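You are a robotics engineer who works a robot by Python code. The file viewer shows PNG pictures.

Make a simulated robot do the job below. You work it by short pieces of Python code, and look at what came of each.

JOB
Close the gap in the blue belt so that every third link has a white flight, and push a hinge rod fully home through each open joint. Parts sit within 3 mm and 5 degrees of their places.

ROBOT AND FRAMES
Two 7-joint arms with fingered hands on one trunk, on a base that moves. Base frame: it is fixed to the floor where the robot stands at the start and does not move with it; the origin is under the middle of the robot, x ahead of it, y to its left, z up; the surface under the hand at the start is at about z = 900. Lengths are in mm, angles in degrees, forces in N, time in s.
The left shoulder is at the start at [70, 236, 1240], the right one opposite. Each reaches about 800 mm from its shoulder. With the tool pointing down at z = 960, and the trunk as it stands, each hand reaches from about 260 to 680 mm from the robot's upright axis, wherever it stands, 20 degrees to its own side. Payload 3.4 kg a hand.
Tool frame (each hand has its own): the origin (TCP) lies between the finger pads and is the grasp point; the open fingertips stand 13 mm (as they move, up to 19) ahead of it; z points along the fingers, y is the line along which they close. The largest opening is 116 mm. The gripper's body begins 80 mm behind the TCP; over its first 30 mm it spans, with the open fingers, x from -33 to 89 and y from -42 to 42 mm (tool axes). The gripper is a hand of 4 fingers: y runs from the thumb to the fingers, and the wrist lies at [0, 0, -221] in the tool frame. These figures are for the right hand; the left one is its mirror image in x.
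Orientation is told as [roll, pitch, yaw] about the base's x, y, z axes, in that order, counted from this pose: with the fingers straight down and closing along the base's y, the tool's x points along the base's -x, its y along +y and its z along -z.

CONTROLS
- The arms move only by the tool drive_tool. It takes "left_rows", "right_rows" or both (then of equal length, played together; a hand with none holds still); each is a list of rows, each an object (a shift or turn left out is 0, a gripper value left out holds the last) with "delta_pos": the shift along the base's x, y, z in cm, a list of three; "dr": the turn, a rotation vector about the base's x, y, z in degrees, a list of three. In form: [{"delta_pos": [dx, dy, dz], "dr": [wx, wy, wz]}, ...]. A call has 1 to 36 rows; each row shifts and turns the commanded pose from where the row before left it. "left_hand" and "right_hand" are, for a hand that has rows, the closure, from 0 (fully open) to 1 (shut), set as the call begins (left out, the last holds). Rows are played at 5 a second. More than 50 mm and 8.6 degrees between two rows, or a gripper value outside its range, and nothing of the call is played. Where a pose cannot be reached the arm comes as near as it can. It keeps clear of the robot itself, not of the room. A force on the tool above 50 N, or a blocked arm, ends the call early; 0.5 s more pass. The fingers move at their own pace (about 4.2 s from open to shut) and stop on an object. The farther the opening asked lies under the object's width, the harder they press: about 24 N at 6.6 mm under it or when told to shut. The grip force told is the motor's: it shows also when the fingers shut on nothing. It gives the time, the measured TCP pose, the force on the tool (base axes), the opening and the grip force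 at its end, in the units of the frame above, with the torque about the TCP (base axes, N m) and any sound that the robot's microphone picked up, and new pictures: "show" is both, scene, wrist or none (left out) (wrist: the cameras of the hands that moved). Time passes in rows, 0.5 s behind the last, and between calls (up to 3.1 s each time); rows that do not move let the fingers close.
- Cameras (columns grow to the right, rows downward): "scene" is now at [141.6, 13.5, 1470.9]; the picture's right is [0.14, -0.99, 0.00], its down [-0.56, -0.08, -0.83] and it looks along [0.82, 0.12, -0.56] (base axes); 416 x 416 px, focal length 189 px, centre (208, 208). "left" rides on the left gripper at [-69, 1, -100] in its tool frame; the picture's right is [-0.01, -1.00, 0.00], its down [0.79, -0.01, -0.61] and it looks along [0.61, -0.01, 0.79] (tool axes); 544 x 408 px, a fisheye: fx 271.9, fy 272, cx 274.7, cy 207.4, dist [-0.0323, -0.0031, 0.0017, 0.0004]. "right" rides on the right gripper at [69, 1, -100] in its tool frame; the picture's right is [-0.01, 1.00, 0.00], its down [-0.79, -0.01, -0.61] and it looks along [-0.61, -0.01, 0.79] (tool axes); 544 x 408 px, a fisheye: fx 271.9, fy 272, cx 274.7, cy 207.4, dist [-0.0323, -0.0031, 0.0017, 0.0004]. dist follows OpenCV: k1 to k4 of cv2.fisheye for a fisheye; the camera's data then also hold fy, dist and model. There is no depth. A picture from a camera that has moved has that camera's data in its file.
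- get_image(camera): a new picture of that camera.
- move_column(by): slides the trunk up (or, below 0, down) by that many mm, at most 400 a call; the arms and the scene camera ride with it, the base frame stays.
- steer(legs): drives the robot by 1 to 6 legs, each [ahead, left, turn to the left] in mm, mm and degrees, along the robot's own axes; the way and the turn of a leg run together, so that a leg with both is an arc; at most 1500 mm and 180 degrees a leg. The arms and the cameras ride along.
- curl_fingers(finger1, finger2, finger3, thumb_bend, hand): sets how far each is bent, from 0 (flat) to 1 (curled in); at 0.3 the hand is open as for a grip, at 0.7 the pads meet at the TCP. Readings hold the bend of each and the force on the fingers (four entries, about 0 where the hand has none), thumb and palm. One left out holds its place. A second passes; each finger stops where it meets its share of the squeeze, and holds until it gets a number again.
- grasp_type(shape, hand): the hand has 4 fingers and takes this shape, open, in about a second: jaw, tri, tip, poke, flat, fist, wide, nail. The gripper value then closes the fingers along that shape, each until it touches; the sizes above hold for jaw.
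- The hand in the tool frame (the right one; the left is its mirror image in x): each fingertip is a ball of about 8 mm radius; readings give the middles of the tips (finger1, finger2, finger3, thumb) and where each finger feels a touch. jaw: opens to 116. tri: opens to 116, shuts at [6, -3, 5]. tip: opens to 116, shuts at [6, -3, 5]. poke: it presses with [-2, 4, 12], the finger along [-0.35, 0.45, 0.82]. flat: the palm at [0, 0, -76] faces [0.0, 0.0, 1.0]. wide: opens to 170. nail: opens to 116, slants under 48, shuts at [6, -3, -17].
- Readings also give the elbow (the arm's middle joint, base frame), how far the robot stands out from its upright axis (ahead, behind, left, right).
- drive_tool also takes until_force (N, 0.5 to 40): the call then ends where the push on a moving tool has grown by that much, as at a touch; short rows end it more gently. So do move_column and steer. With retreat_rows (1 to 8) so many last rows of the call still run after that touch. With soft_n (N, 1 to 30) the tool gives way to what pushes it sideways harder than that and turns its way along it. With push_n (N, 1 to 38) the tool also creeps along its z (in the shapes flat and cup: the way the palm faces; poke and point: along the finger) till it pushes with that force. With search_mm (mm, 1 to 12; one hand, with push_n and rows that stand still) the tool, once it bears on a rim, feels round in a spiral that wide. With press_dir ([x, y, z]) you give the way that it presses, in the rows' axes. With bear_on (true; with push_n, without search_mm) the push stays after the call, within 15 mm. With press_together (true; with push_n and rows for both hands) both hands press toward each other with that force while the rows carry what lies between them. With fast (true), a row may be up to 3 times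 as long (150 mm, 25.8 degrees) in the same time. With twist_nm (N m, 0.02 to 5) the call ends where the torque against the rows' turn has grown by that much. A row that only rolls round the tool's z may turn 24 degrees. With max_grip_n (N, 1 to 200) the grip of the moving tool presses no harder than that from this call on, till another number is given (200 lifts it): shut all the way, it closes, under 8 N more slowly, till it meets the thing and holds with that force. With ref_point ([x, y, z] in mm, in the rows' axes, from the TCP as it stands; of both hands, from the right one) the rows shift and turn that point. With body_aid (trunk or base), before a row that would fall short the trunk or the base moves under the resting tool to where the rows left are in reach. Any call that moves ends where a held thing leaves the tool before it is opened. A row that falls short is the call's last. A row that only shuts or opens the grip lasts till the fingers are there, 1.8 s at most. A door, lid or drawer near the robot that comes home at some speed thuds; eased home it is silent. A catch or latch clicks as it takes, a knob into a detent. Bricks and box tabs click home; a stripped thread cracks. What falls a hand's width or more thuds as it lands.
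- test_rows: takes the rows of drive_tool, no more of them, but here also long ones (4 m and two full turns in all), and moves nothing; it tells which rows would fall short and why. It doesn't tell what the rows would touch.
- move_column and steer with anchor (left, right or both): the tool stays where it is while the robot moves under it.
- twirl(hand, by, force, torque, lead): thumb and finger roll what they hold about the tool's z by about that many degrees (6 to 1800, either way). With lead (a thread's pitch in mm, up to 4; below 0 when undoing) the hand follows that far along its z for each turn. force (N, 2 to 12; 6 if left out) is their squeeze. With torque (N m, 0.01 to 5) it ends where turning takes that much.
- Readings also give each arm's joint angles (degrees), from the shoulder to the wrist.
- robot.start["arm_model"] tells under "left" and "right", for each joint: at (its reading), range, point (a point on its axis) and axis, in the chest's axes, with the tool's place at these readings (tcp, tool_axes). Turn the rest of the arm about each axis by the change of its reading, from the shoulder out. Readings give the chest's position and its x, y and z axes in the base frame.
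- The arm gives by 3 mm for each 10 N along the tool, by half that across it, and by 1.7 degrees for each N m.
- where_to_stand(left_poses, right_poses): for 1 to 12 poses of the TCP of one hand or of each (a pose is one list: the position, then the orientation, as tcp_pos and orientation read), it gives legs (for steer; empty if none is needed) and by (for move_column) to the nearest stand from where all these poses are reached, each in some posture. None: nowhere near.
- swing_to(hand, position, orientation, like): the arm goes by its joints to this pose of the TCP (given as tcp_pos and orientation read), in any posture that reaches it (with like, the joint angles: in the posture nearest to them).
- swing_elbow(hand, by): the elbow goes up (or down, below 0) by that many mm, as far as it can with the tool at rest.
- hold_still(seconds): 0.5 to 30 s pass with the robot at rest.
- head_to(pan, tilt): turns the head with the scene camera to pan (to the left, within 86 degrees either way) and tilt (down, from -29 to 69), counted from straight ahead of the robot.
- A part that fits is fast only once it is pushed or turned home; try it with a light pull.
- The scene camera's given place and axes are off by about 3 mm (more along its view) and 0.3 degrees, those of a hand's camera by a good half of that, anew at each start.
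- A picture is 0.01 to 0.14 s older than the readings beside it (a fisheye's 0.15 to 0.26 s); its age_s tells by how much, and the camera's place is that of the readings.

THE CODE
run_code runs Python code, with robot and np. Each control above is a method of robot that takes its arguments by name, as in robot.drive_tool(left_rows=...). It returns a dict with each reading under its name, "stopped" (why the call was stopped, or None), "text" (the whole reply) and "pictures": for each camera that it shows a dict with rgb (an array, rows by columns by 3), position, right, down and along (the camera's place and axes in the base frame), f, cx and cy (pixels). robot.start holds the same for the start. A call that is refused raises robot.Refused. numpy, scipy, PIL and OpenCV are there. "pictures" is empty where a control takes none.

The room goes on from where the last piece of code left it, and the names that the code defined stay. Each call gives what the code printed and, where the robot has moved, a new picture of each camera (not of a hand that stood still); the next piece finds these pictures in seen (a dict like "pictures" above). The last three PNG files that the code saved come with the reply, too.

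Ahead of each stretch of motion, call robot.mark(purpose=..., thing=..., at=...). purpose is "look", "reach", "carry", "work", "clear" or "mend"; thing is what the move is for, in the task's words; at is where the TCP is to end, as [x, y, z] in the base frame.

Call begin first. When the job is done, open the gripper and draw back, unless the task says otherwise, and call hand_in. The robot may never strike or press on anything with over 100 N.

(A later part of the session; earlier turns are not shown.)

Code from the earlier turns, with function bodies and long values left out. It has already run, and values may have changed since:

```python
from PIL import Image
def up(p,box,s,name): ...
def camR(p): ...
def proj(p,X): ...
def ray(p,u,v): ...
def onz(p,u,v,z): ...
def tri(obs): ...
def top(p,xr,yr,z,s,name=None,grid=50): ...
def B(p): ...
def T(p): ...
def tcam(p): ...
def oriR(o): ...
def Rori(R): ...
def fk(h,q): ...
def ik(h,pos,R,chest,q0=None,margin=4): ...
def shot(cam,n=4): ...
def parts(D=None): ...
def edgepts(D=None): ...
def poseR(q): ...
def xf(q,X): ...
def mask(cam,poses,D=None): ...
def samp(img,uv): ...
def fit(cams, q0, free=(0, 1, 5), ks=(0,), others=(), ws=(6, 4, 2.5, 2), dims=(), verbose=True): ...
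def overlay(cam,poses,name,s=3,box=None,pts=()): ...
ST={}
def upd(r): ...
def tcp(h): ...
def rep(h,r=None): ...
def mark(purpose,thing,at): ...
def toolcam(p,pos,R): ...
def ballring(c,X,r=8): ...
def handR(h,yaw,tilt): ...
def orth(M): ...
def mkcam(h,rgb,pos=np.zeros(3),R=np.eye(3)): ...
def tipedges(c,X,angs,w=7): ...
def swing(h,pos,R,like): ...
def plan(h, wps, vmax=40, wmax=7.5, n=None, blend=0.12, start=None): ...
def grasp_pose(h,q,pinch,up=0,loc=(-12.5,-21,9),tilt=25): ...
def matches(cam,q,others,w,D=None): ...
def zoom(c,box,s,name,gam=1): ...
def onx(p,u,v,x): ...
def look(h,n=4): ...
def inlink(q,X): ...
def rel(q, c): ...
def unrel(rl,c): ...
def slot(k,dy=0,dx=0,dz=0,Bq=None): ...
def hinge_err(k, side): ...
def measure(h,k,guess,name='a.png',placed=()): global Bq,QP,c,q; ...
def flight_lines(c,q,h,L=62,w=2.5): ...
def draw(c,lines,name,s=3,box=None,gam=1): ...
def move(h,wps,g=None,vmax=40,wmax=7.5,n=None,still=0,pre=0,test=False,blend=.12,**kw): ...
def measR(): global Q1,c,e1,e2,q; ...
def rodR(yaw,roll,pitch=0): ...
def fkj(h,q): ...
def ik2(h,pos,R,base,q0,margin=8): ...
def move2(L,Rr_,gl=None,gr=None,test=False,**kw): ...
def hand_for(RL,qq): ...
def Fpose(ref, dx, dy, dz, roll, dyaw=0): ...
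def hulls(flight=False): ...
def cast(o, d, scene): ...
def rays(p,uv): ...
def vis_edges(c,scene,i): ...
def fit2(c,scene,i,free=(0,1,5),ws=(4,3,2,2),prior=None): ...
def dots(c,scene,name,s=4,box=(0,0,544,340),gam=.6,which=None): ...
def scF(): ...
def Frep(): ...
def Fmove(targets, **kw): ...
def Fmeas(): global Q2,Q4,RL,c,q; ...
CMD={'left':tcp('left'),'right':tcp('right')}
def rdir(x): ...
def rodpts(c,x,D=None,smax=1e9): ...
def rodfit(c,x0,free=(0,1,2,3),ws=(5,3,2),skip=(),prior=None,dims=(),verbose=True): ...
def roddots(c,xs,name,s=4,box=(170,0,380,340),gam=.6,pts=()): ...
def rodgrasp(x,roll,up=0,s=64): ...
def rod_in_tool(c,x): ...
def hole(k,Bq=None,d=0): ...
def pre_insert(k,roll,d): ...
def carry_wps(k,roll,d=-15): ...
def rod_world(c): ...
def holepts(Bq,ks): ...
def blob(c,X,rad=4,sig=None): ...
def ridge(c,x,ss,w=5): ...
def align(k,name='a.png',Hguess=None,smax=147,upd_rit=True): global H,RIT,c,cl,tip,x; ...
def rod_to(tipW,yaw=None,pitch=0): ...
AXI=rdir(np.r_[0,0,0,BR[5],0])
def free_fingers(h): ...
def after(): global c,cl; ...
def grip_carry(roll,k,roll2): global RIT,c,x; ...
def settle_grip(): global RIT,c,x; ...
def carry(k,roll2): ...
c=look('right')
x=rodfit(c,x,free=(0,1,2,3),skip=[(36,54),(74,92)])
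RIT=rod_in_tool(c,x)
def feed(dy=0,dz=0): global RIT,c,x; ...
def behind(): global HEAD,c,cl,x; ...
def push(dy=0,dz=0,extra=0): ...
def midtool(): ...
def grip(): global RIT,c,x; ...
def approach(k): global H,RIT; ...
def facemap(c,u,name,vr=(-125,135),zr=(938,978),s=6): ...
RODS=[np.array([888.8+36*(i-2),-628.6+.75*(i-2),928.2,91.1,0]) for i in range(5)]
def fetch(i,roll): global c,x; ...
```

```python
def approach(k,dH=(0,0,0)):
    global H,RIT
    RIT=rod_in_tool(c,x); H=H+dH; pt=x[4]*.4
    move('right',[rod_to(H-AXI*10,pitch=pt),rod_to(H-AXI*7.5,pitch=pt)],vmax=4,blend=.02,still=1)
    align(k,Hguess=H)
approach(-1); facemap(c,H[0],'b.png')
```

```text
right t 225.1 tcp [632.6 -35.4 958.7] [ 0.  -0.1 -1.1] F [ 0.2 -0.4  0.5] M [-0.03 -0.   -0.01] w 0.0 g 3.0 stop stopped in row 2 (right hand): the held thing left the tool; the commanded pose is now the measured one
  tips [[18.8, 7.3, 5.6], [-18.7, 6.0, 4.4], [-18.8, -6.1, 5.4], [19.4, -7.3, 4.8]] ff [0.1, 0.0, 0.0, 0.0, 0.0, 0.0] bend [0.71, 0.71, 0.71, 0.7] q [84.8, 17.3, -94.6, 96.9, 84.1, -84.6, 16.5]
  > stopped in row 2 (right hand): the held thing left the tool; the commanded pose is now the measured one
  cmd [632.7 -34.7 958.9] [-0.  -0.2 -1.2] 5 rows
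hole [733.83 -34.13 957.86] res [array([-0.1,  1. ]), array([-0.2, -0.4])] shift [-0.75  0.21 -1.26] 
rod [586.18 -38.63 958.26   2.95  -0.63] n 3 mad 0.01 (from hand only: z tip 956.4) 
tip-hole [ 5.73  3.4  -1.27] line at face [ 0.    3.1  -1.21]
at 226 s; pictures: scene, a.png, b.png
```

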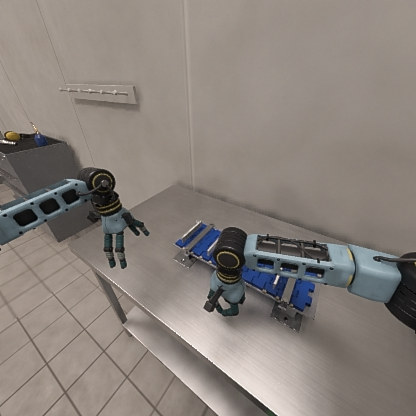

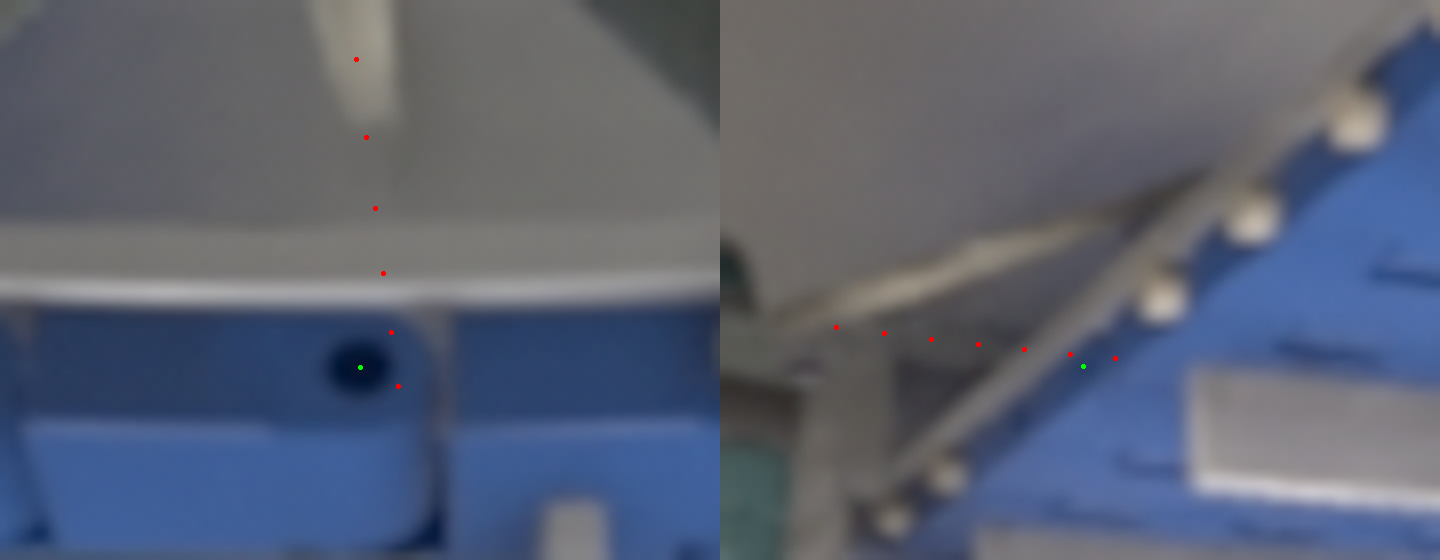

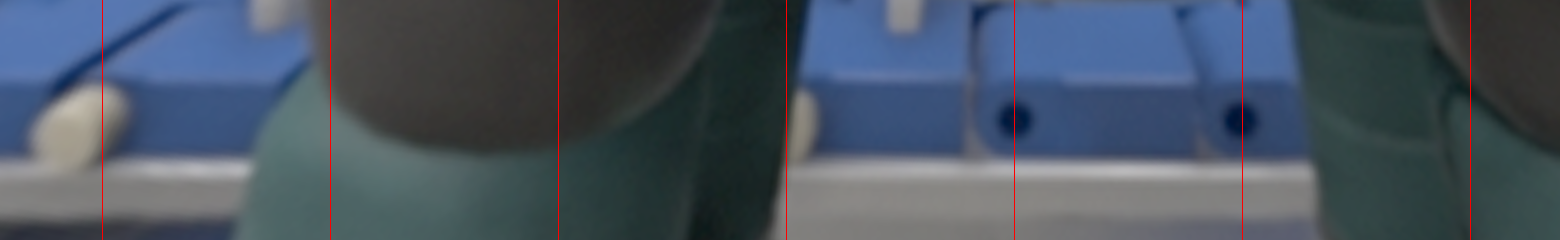

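```python
c=look('right'); cl=look('left'); S4=shot('scene')
zoom(c,(100,0,444,345),3,'a.png',.7); zoom(cl,(160,220,360,340),7,'b.png',.7); zoom(S4,(170,220,310,340),8,'c.png',.7)
```

```text
at 226 s; pictures: a.png, b.png, c.png
```

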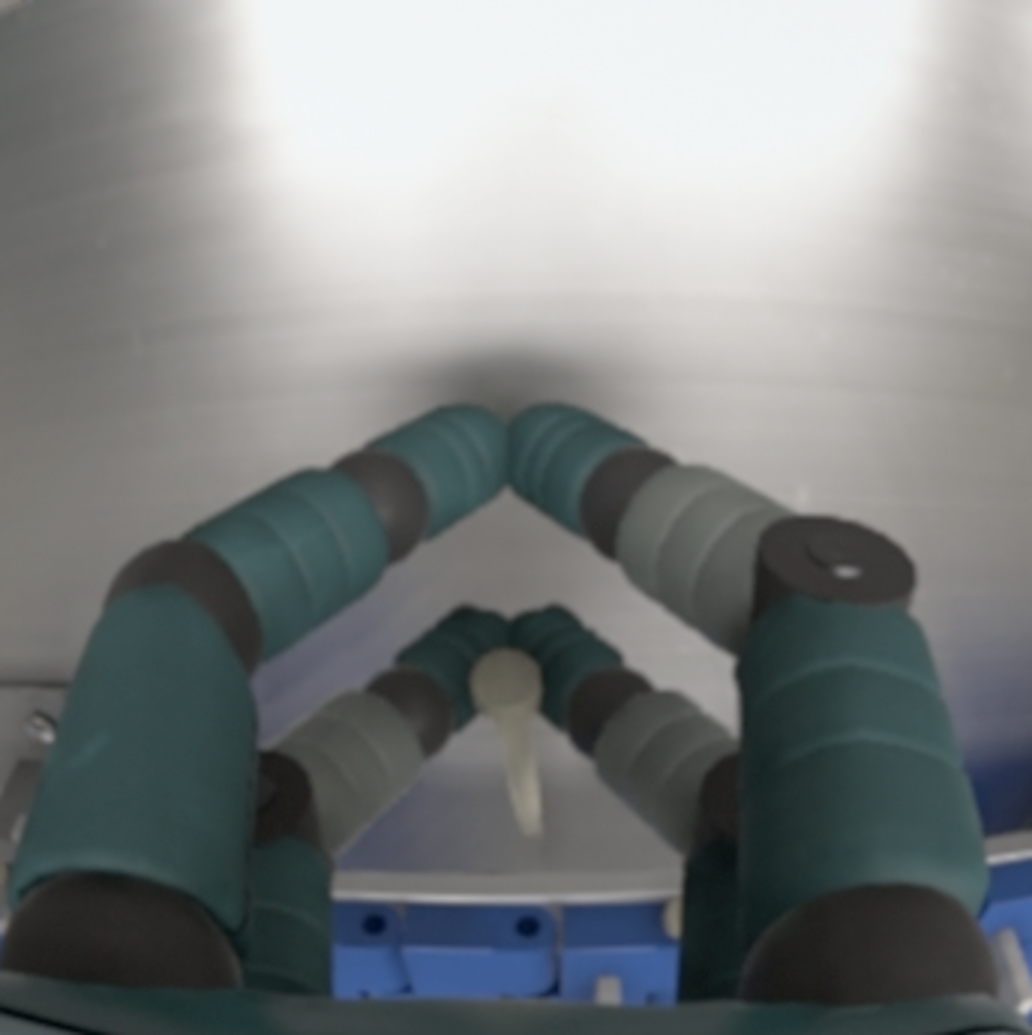

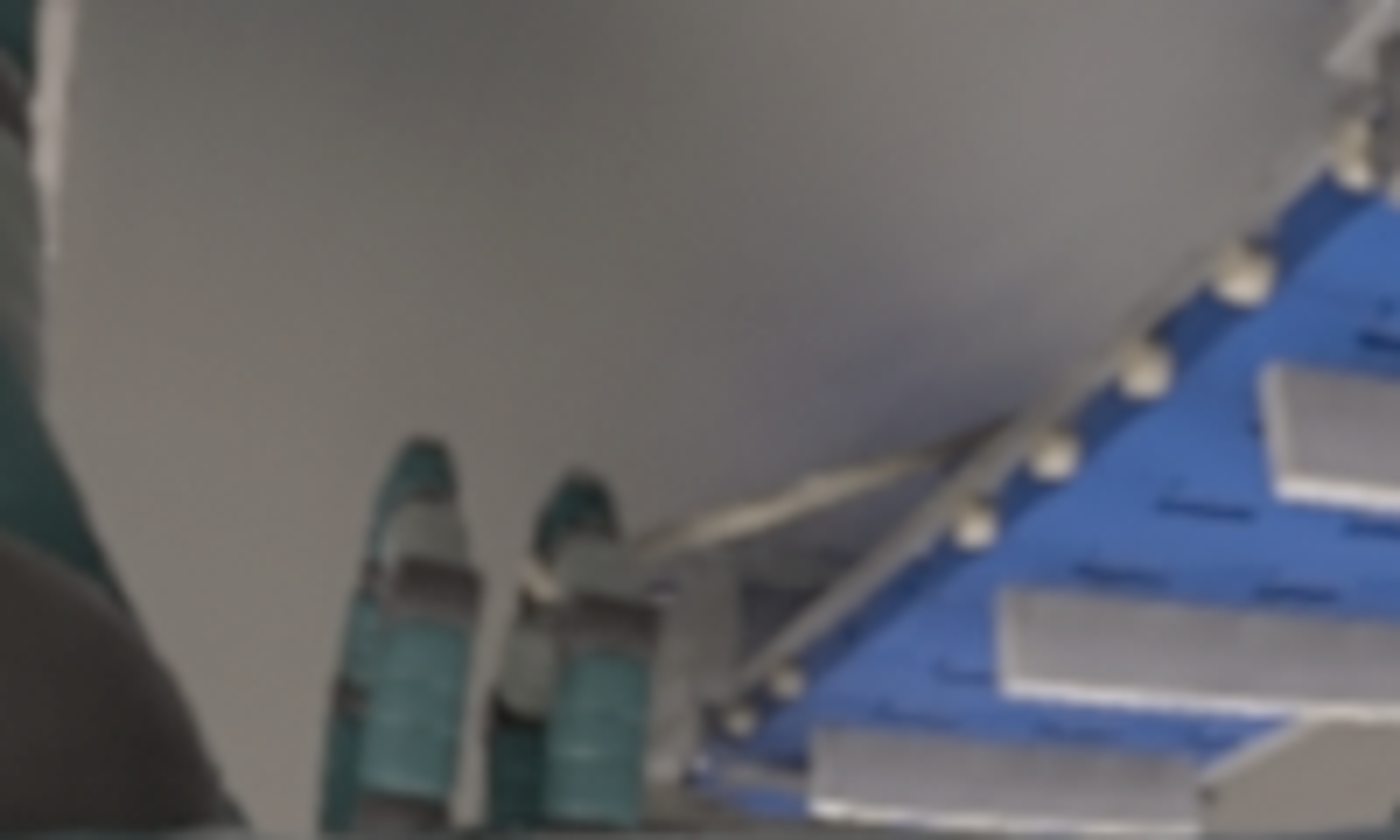

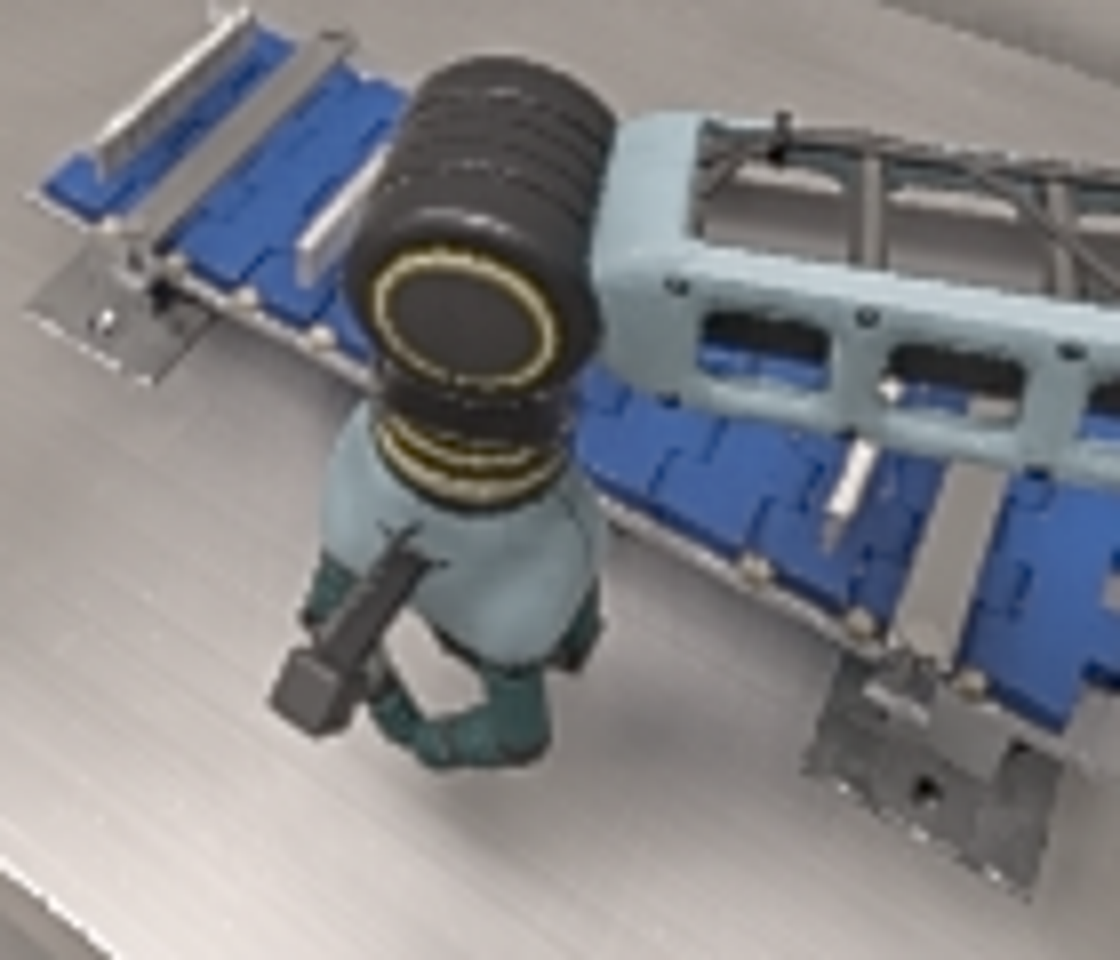

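```python
CMD['right']=tcp('right'); p,R=CMD['right']; R=rodR(0,0)
mark('mend','hinge rod',[575,-35,915.5])
move('right',[(np.array([590,-35,926.]),R),(np.array([575,-35,915.5]),R)],vmax=12)
move('right',[],g=.85,still=1)
c=look('right'); zoom(c,(100,0,444,345),3,'a.png',.7)
```

```text
right t 227.5 tcp [575.6 -35.5 915.6] [-0.3 -0.1 -0.2] F [ 0.1 -0.1  0. ] M [0.   0.01 0.02] w 0.1 g 3.2 stop None
  tips [[18.9, 6.1, 5.2], [-19.8, 6.8, 3.5], [-18.7, -5.8, 3.5], [19.4, -7.3, 4.8]] ff [0.0, 0.1, 0.1, 0.0, 0.0, 0.1] bend [0.71, 0.71, 0.71, 0.7] q [80.1, 13.3, -98.4, 101.6, 78.1, -81.8, 25.5]
  cmd [575.  -35.  915.5] [0. 0. 0.] 7 rows
right t 228.8 tcp [575.8 -35.5 915.7] [-0.3 -0.1 -0.2] F [ 0.1  0.2 -0.3] M [-0.03 -0.01  0.01] w 18.9 g 0.0 stop None
  tips [[18.6, 17.9, 4.8], [-18.9, 18.9, 3.6], [-18.8, -19.4, 4.4], [19.3, -17.9, 5.1]] ff [0.0, 0.1, 0.0, 0.0, 0.1, 0.1] bend [0.63, 0.63, 0.63, 0.64] q [80.1, 13.3, -98.4, 101.6, 78.1, -81.8, 25.4]
  cmd [575.  -35.  915.5] [0. 0. 0.] 1 rows
at 229 s; pictures: scene, right, a.png
```

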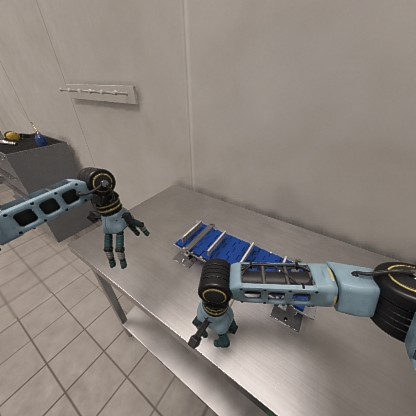

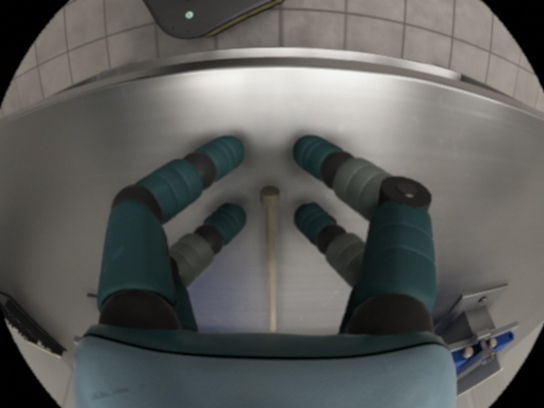

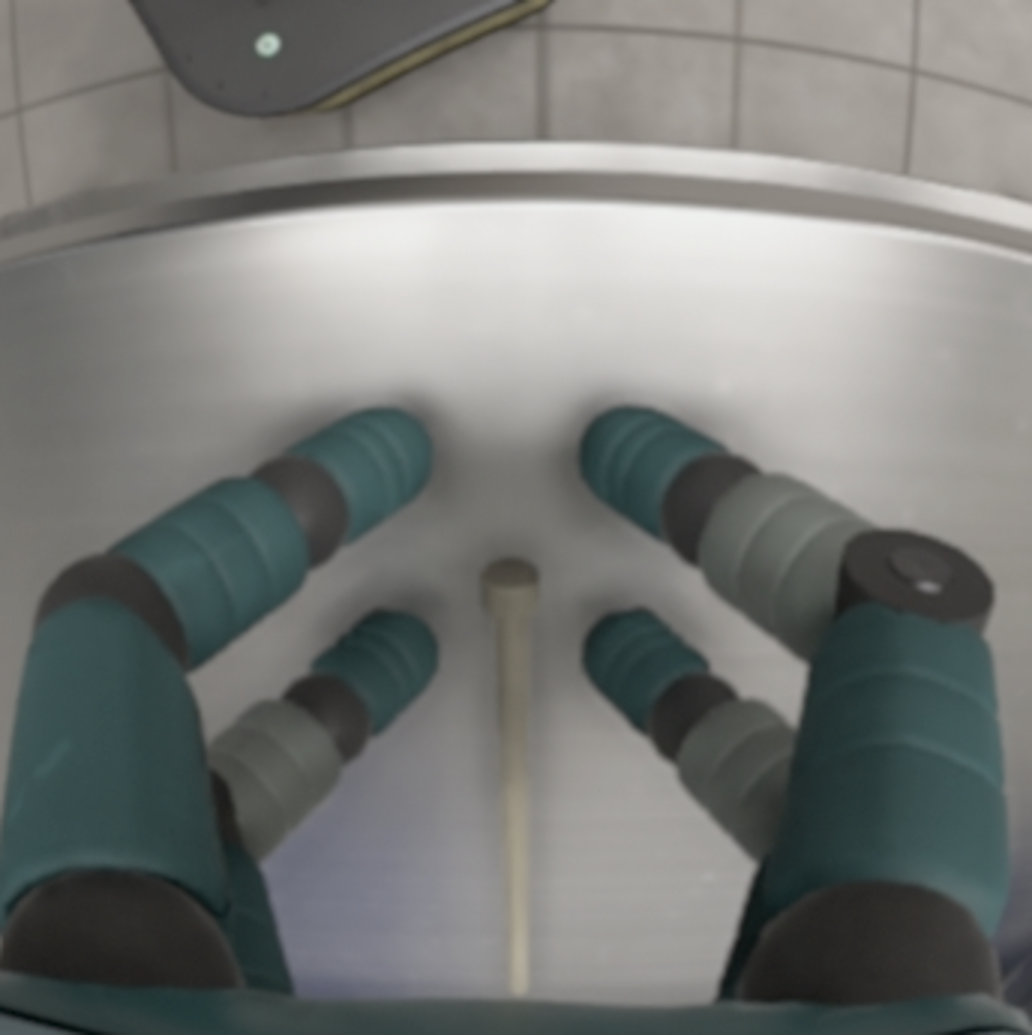

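```python
x=rodfit(c,np.array([582,-35,904.5,0,-.8]),free=(0,1,3),ws=(8,5,3,2),skip=[(140,160)])
pm=x[:3]+rdir(x)*66; R=rodR(x[3],0)
mark('mend','hinge rod',[pm[0],pm[1],905])
move('right',[(np.array([590,-35,930.]),R),(np.array([pm[0],pm[1],935.]),R)],vmax=25)
upd(robot.grasp_type(shape='nail',hand='right')); rep('right')
move('right',[],g=.86,still=18,max_grip_n=200)
c=look('right'); x=rodfit(c,x,free=(0,1,2,3),ws=(8,5,3,2)); roddots(c,[x],'a.png',3); cl=look('left'); zoom(cl,(160,200,360,340),7,'b.png',.7)
```

```text
rod [580.67 -35.07 904.5   -0.2   -0.8 ] {} tip [734.26 -35.61 902.36] n 128 ends 5 0 bias -0.69 mad 0.21
right t 230.3 tcp [646.4 -35.5 936.1] [-0.3 -0.  -0.2] F [-0.5  0.1 -0.1] M [ 0.01  0.01 -0.01] w 17.0 g 0.1 stop None
  tips [[18.6, 16.8, 5.7], [-19.2, 16.9, 4.3], [-19.4, -17.5, 5.3], [19.0, -16.8, 4.6]] ff [0.1, 0.0, 0.0, 0.1, 0.0, 0.0] bend [0.64, 0.64, 0.64, 0.65] q [82.9, 17.1, -96.2, 93.4, 82.6, -82.3, 12.7]
  cmd [646.7 -35.3 935. ] [ 0.   0.  -0.2] 5 rows
right t 231.2 tcp [646.3 -35.4 936. ] [-0.3 -0.1 -0.2] F [0.5 0.6 0.5] M [-0.   -0.02  0.03] w 113.9 g 0.1 stop None
  tips [[18.7, 64.2, 5.4], [-19.2, 63.6, 5.0], [-19.0, -64.2, 4.7], [19.0, -65.5, 5.3]] ff [0.0, 0.0, 0.1, 0.0, 0.0, 0.0] bend [0.31, 0.31, 0.31, 0.31] q [83.0, 17.1, -96.3, 93.5, 82.5, -82.3, 12.8]
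right t 236.3 tcp [646.3 -35.4 936. ] [-0.3 -0.1 -0.2] F [-0.5  0.2 -0.7] M [ 0.04  0.02 -0.03] w 16.5 g 0.1 stop None
  tips [[19.4, 15.7, -16.4], [-19.4, 16.1, -18.4], [-18.5, -16.8, -17.7], [18.8, -16.3, -17.2]] ff [0.0, 0.0, 0.0, 0.0, 0.1, 0.0] bend [0.7, 0.7, 0.7, 0.48] q [83.0, 17.1, -96.3, 93.5, 82.5, -82.3, 12.8]
  cmd [646.7 -35.3 935. ] [ 0.   0.  -0.2] 18 rows
rod [580.2  -35.21 906.12  -0.33  -0.8 ] {} tip [733.79 -36.1  903.97] n 127 ends 5 3 bias -0.11 mad 0.13
at 236 s; pictures: scene, right, a.png, b.png
```

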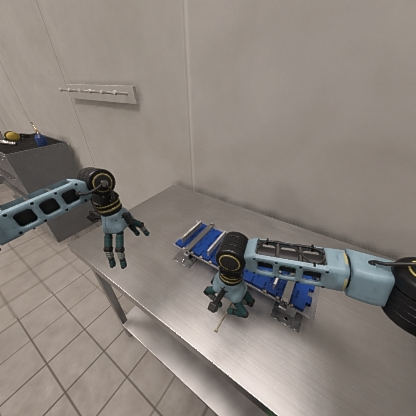

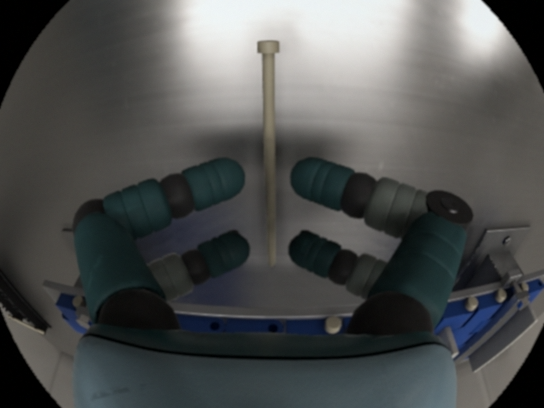

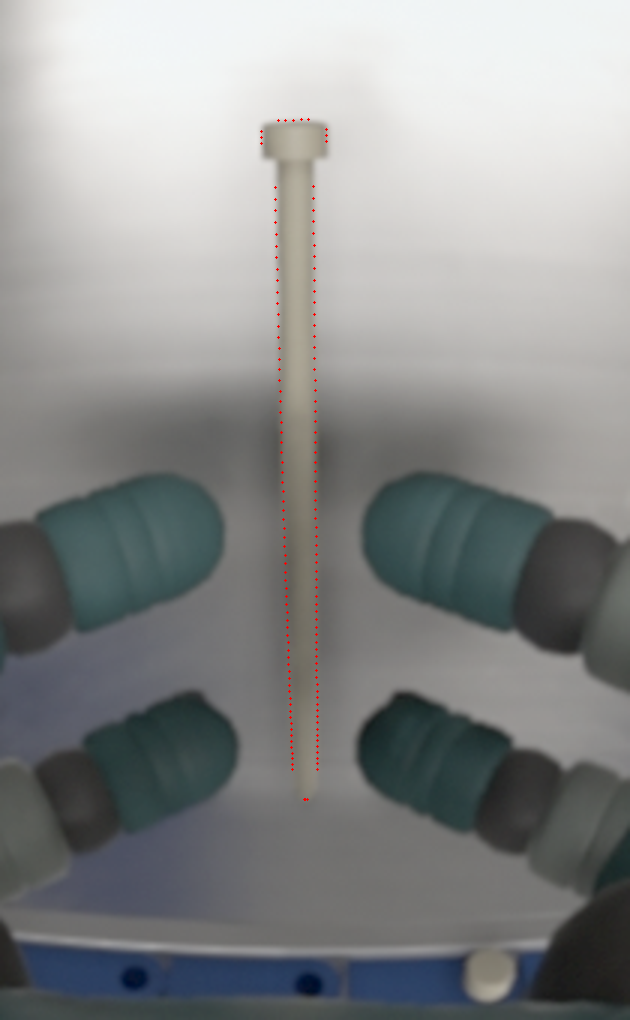

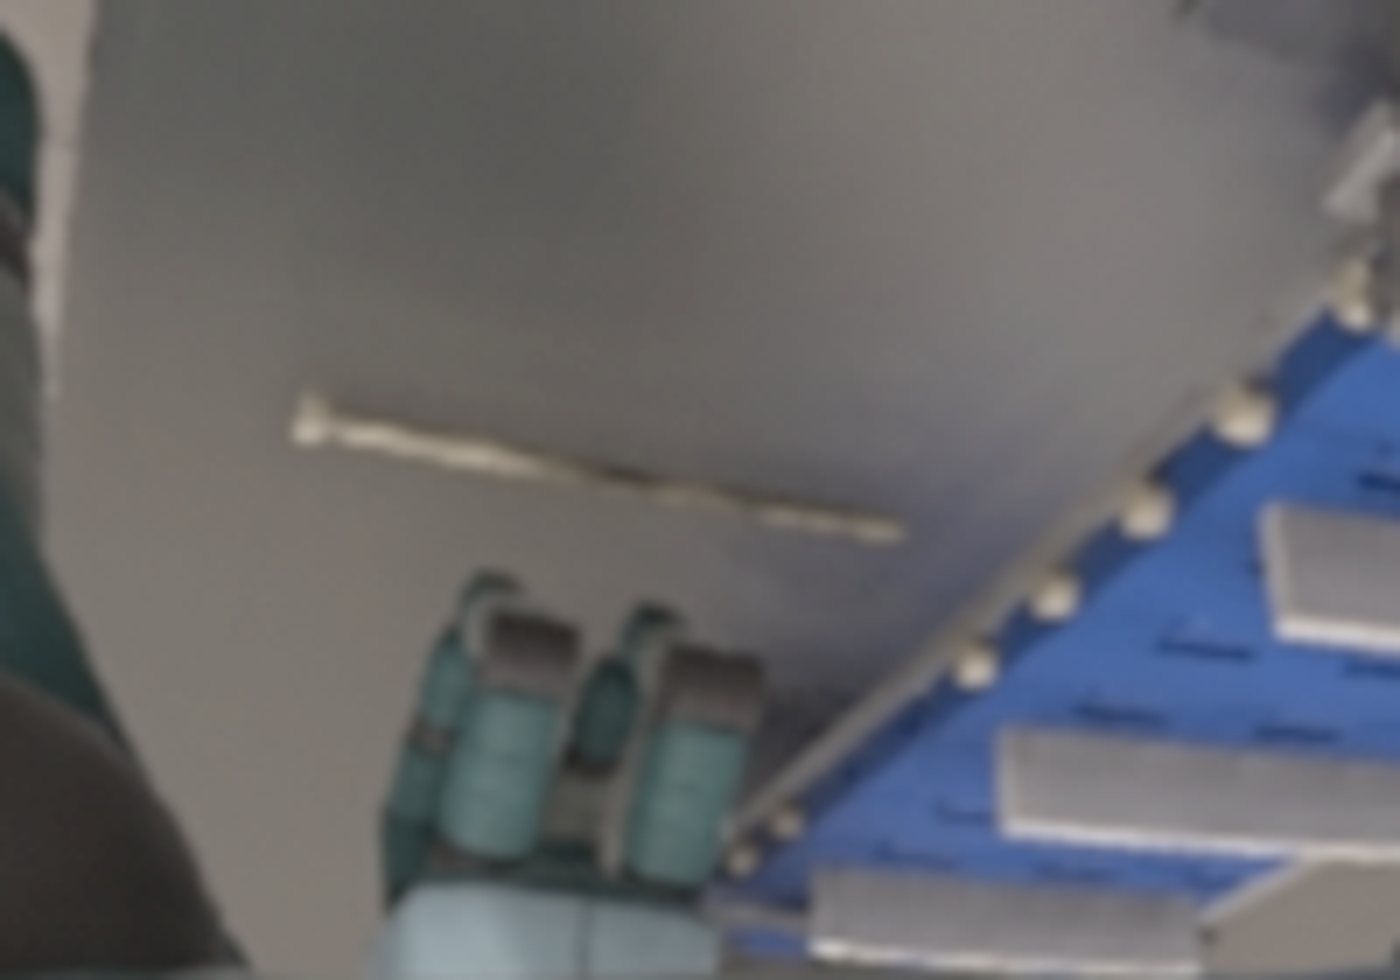

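```python
c=look('right'); print(x); x2=rodfit(c,x,free=(0,1,3)); roddots(c,[x2],'a.png',2); print(rod_in_tool(c,x2)); print(ST['text']); s=shot('scene'); Image.fromarray(s['rgb']).resize((832,832)).save('b.png'); cl=look('left'); Image.fromarray(cl['rgb']).resize((1088,816)).save('c.png')
```

```text
[580.2  -35.21 906.12  -0.33  -0.8 ]
rod [580.21 -35.22 906.12  -0.31  -0.8 ] {} tip [733.79 -36.05 903.97] n 127 ends 5 3 bias -0.15 mad 0.11
(array([66.5 ,  0.  , 28.77]), array([-1.  , -0.  ,  0.02]))
time_s: 236.3
left_tcp_pos: [517.0, 395.0, 1045.0]
left_orientation: [0.0, 10.3, 122.5]
left_force: [1.0, -0.8, -0.5]
left_mean force: [-0.02, 0.06, -0.01]
left_moment: [0.02, -0.01, 0.01]
left_gripper_width: 114.9
left_grip_force: 0.1
left_shape: tip
left_bend: [0.29, 0.29, 0.3, 0.31]
left_finger forces: [0.1, 0.1, 0.0, 0.0, 0.0, 0.0]
left_fingertips: [[-19.1, 67.0, 4.7], [18.4, 67.4, 5.9], [18.7, -66.4, 4.0], [-18.7, -66.5, 3.3]]
left_joint angles: [89.5, 59.5, -85.0, 87.0, -81.2, 90.5, 23.0]
left_elbow: [200.9, 345.0, 1238.2]
right_tcp_pos: [639.5, 99.7, 936.0]
right_orientation: [-0.3, -0.1, 11.8]
right_force: [-0.5, 0.1, -0.7]
right_mean force: [0.02, -0.05, -0.02]
right_moment: [0.03, 0.03, -0.03]
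right_gripper_width: 16.5
right_grip_force: 0.1
right_shape: nail
right_bend: [0.7, 0.7, 0.7, 0.48]
right_finger forces: [0.0, 0.0, 0.0, 0.0, 0.1, 0.0]
right_fingertips: [[19.4, 15.7, -16.4], [-19.4, 16.1, -18.4], [-18.5, -16.8, -17.7], [18.8, -16.3, -17.2]]
right_joint angles: [83.0, 17.1, -96.3, 93.5, 82.5, -82.3, 12.8]
right_elbow: [735.8, -186.6, 1202.7]
right joints allow a turn about the tool's z of: [160.0, -180.0]
trunk travel left (down, up): [-747.0, 193.0]
robot x, y, heading: [295.1, -160.9, 37.4]
stands out: [593.0, 263.0, 523.0, 348.0]
chest position: [295.4, -157.7, 1239.7]
chest axes: [[0.7949, 0.6067, -0.0031], [-0.6067, 0.7949, -0.0012], [0.0017, 0.0028, 1.0]]
head pan, tilt: [8.3, 34.0]
at 236 s; pictures: a.png, b.png, c.png
```

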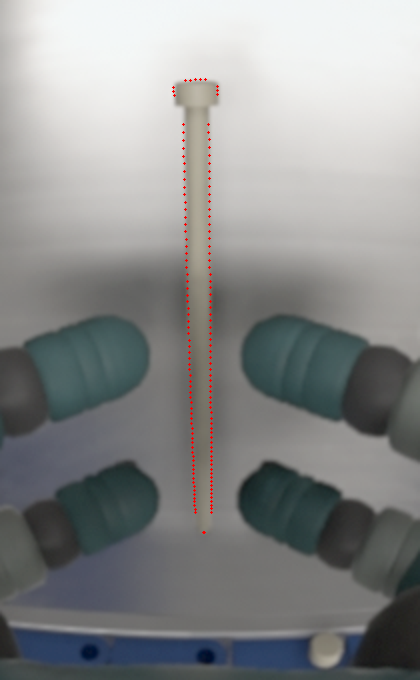

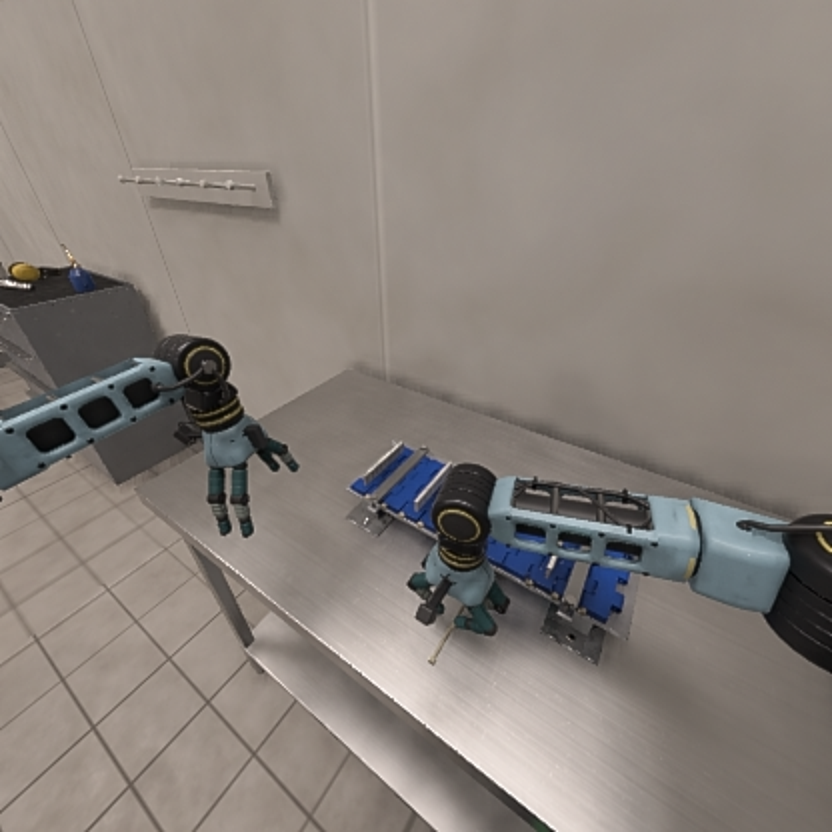

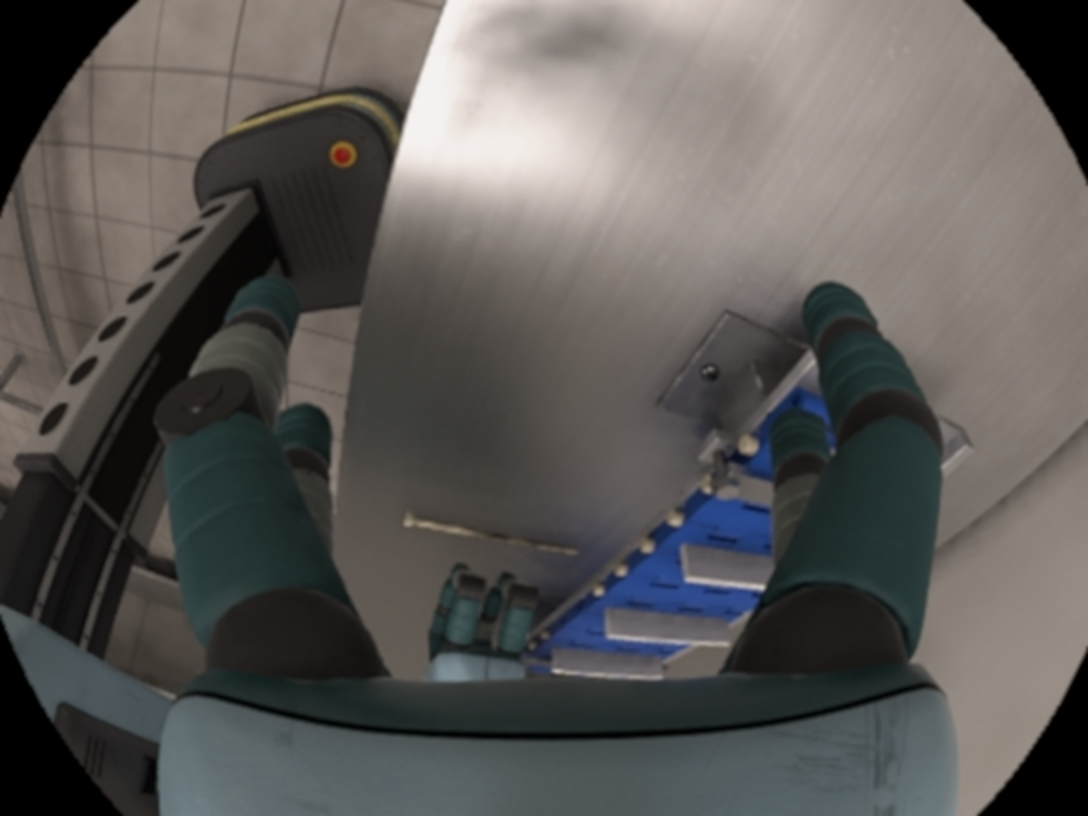

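```python
p,R=CMD['right']
mark('mend','hinge rod',[p[0],p[1],891])
move('right',[([p[0],p[1],896.],R)],vmax=5,until_force=4)
if not ST['stopped']:
    move('right',[],still=3,push_n=3)
    CMD['right']=(np.r_[CMD['right'][0][:2],tcp('right')[0][2]],CMD['right'][1])
print(ST['text'].split('time_s')[0])
c=look('right'); x2=rodfit(c,x,free=(0,1,2,3)); roddots(c,[x2],'a.png',3); print(rod_in_tool(c,x2))
```

```text
right t 238.5 tcp [648.5 -34.6 896.8] [-0.3 -0.1 -0.2] F [-0.5  0.  -0.8] M [-0.02  0.02  0.01] w 16.5 g 0.1 stop None
  tips [[19.4, 15.7, -16.4], [-19.4, 16.1, -18.4], [-18.5, -16.8, -17.7], [18.8, -16.3, -17.2]] ff [0.1, 0.0, 0.1, 0.0, 0.1, 0.0] bend [0.7, 0.7, 0.7, 0.48] q [79.1, 16.0, -98.6, 90.5, 79.0, -78.9, 11.9]
  cmd [646.7 -35.3 896. ] [ 0.   0.  -0.2] 9 rows
right t 239.6 tcp [646.6 -35.  892.9] [-0.3 -0.1 -0.2] F [-0.2  0.1  0.3] M [-0.01 -0.02 -0.02] w 16.5 g 0.0 stop None
  tips [[19.4, 15.7, -16.4], [-19.4, 16.1, -18.4], [-18.5, -16.8, -17.7], [18.8, -16.3, -17.2]] ff [0.0, 0.1, 0.0, 0.1, 0.0, 0.0] bend [0.7, 0.7, 0.7, 0.48] q [78.7, 15.9, -98.7, 90.3, 78.7, -78.6, 12.0]
  cmd [646.7 -35.3 896. ] [ 0.   0.  -0.2] 3 rows

rod [579.64 -34.43 906.03  -0.47  -0.8 ] {} tip [733.22 -35.7  903.89] n 131 ends 5 3 bias -0.43 mad 0.41
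(array([ 67.  ,   0.56, -13.25]), array([-1.  , -0.  ,  0.02]))
at 240 s; pictures: scene, right, a.png
```

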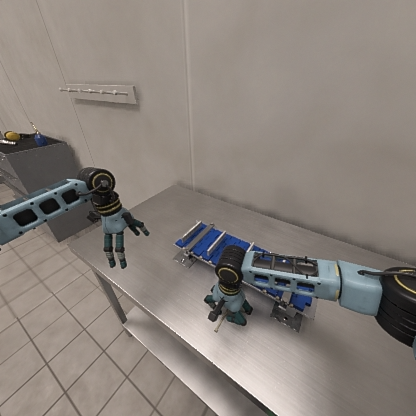

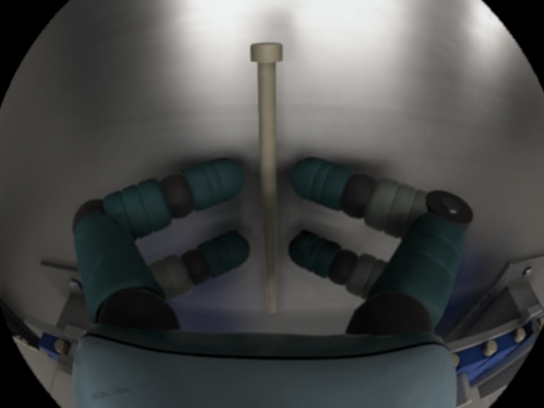

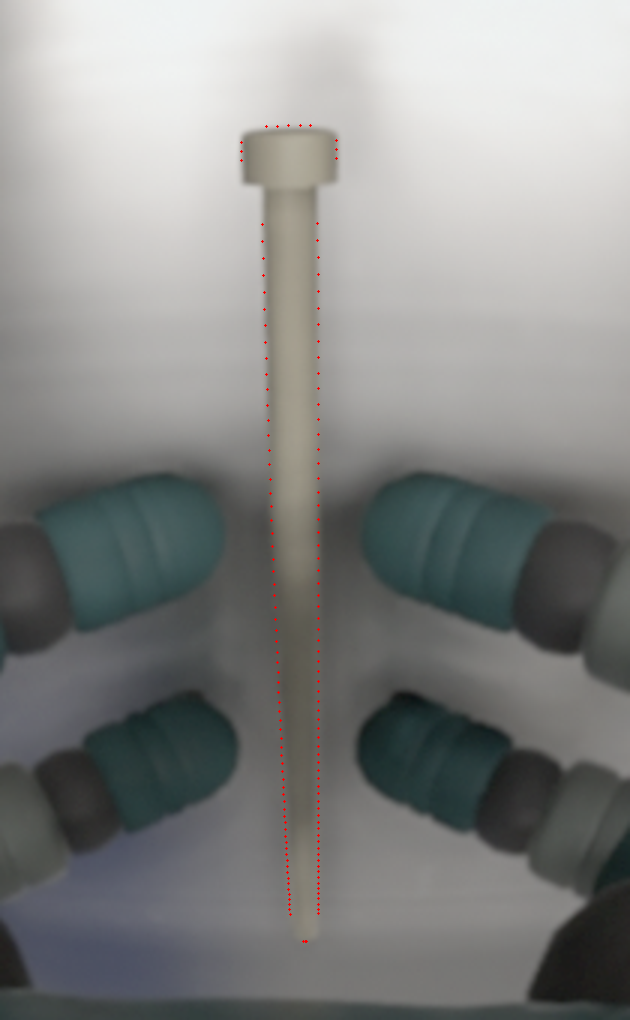

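```python
print(ST['text'][:300]); print([l for l in ST['text'].split('\n') if 'push' in l.lower()])
move('right',[],still=8,g=1,push_n=3,max_grip_n=5)
print([l for l in ST['text'].split('\n') if 'push' in l.lower() or 'mean' in l.lower()])
CMD['right']=(np.r_[CMD['right'][0][:2],tcp('right')[0][2]],CMD['right'][1])
c=look('right'); x2=rodfit(c,x,free=(0,1,2,3),skip=[(38,56),(76,94)]); roddots(c,[x2],'a.png',3); print(rod_in_tool(c,x2))
```

```text
time_s: 239.6
left_tcp_pos: [517.0, 395.0, 1045.0]
left_orientation: [0.2, 10.2, 122.5]
left_force: [0.3, -1.4, -0.2]
left_mean force: [-0.34, 0.1, 0.13]
left_moment: [-0.03, -0.04, -0.01]
left_gripper_width: 114.9
left_grip_force: 0.0
left_shape: tip
left_bend: [0.29, 0.29, 0.3, 0.31]
left_finger f
[]
right t 241.9 tcp [647.3 -35.3 894.9] [-0.2  0.  -0.2] F [-0.5  0.3  2.4] M [-0.01  0.06 -0.02] w 0.0 g 5.0 stop None
  tips [[19.5, 7.5, -18.8], [-19.2, 6.1, -17.4], [-19.0, -5.6, -17.7], [19.1, -5.1, -17.8]] ff [5.0, 2.9, 2.3, 0.0, 5.7, 0.0] bend [0.76, 0.76, 0.76, 0.55] q [78.7, 16.0, -98.6, 90.2, 78.8, -78.7, 11.8]
  > right_touch: [[19.2, 2.7, -11.1], [-16.1, 3.1, -11.2], [-19.8, -2.1, -11.2], [17.1, -2.1, -10.9]]
  cmd [646.7 -35.3 892.9] [ 0.   0.  -0.2] 8 rows
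['left_mean force: [0.11, -0.07, 0.1]', 'right_mean force: [-0.23, -0.28, 3.0]']
rod [580.14 -33.88 907.18  -0.8   -0.8 ] {} tip [733.71 -36.03 905.04] n 95 ends 5 3 bias -0.09 mad 0.24
(array([ 66.52,   1.14, -12.28]), array([-1.  , -0.01,  0.01]))
at 242 s; pictures: scene, right, a.png
```

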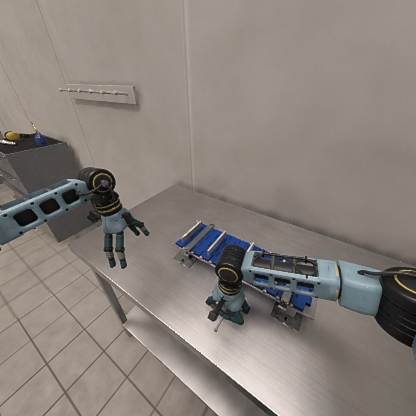

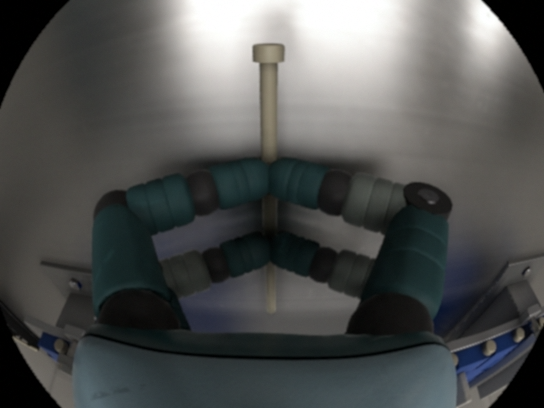

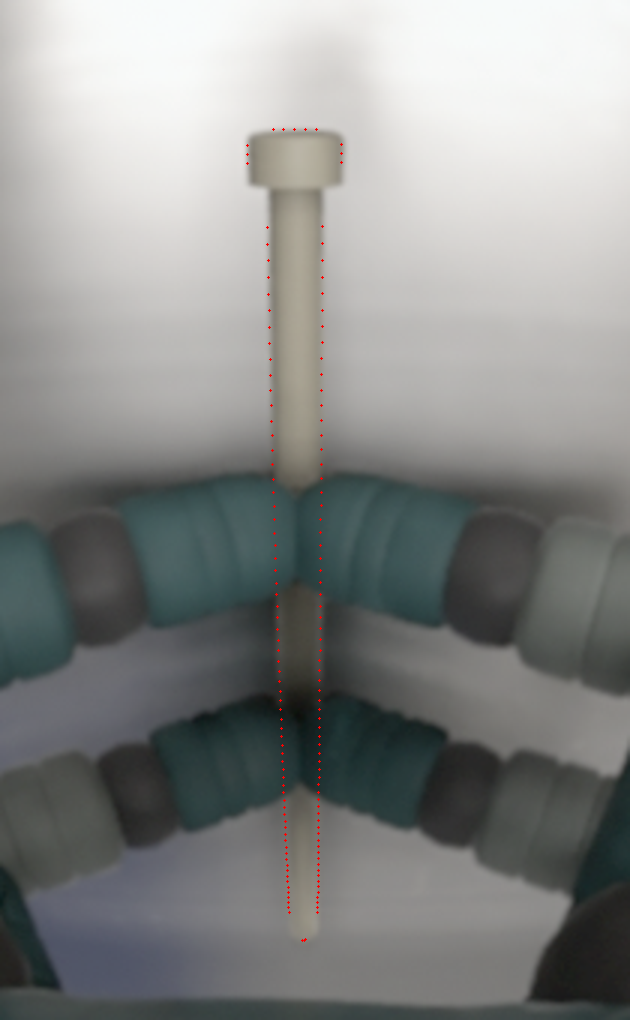

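```python
p,R=CMD['right']; RIT=rod_in_tool(c,x2)
move('right',[(p+[0,0,16],R)],n=2)
c=look('right'); x2=rodfit(c,rod_world(c),free=(0,1,2,3),ws=(8,5,3,2),skip=[(38,56),(76,94)]); roddots(c,[x2],'a.png',3); print(rod_in_tool(c,x2))
cl=look('left'); zoom(cl,(180,230,330,335),6,'b.png',.7)
```

```text
right t 242.9 tcp [647.4 -34.2 910. ] [-0.2 -0.1 -0.2] F [-0.6  0.1  0.8] M [ 0.01 -0.01  0.03] w 0.0 g 4.5 stop None
  tips [[18.8, 7.4, -17.0], [-19.4, 6.5, -18.2], [-19.0, -5.6, -17.7], [19.0, -5.4, -17.5]] ff [3.9, 0.0, 0.1, 0.1, 4.2, 0.1] bend [0.76, 0.76, 0.76, 0.55] q [80.0, 16.5, -97.4, 91.7, 79.8, -80.4, 12.3]
  > right_touch: [[18.0, 2.8, -9.7], -, -, [15.8, -1.5, -9.9]]
  cmd [646.7 -35.3 910.9] [ 0.   0.  -0.2] 2 rows
rod [580.23 -33.96 919.9   -0.94  -0.7 ] {} tip [733.8  -36.49 918.02] n 92 ends 5 3 bias 0.01 mad 0.26
(array([66.42,  1.08, -9.12]), array([-1.  , -0.01,  0.01]))
at 243 s; pictures: scene, right, a.png, b.png
```

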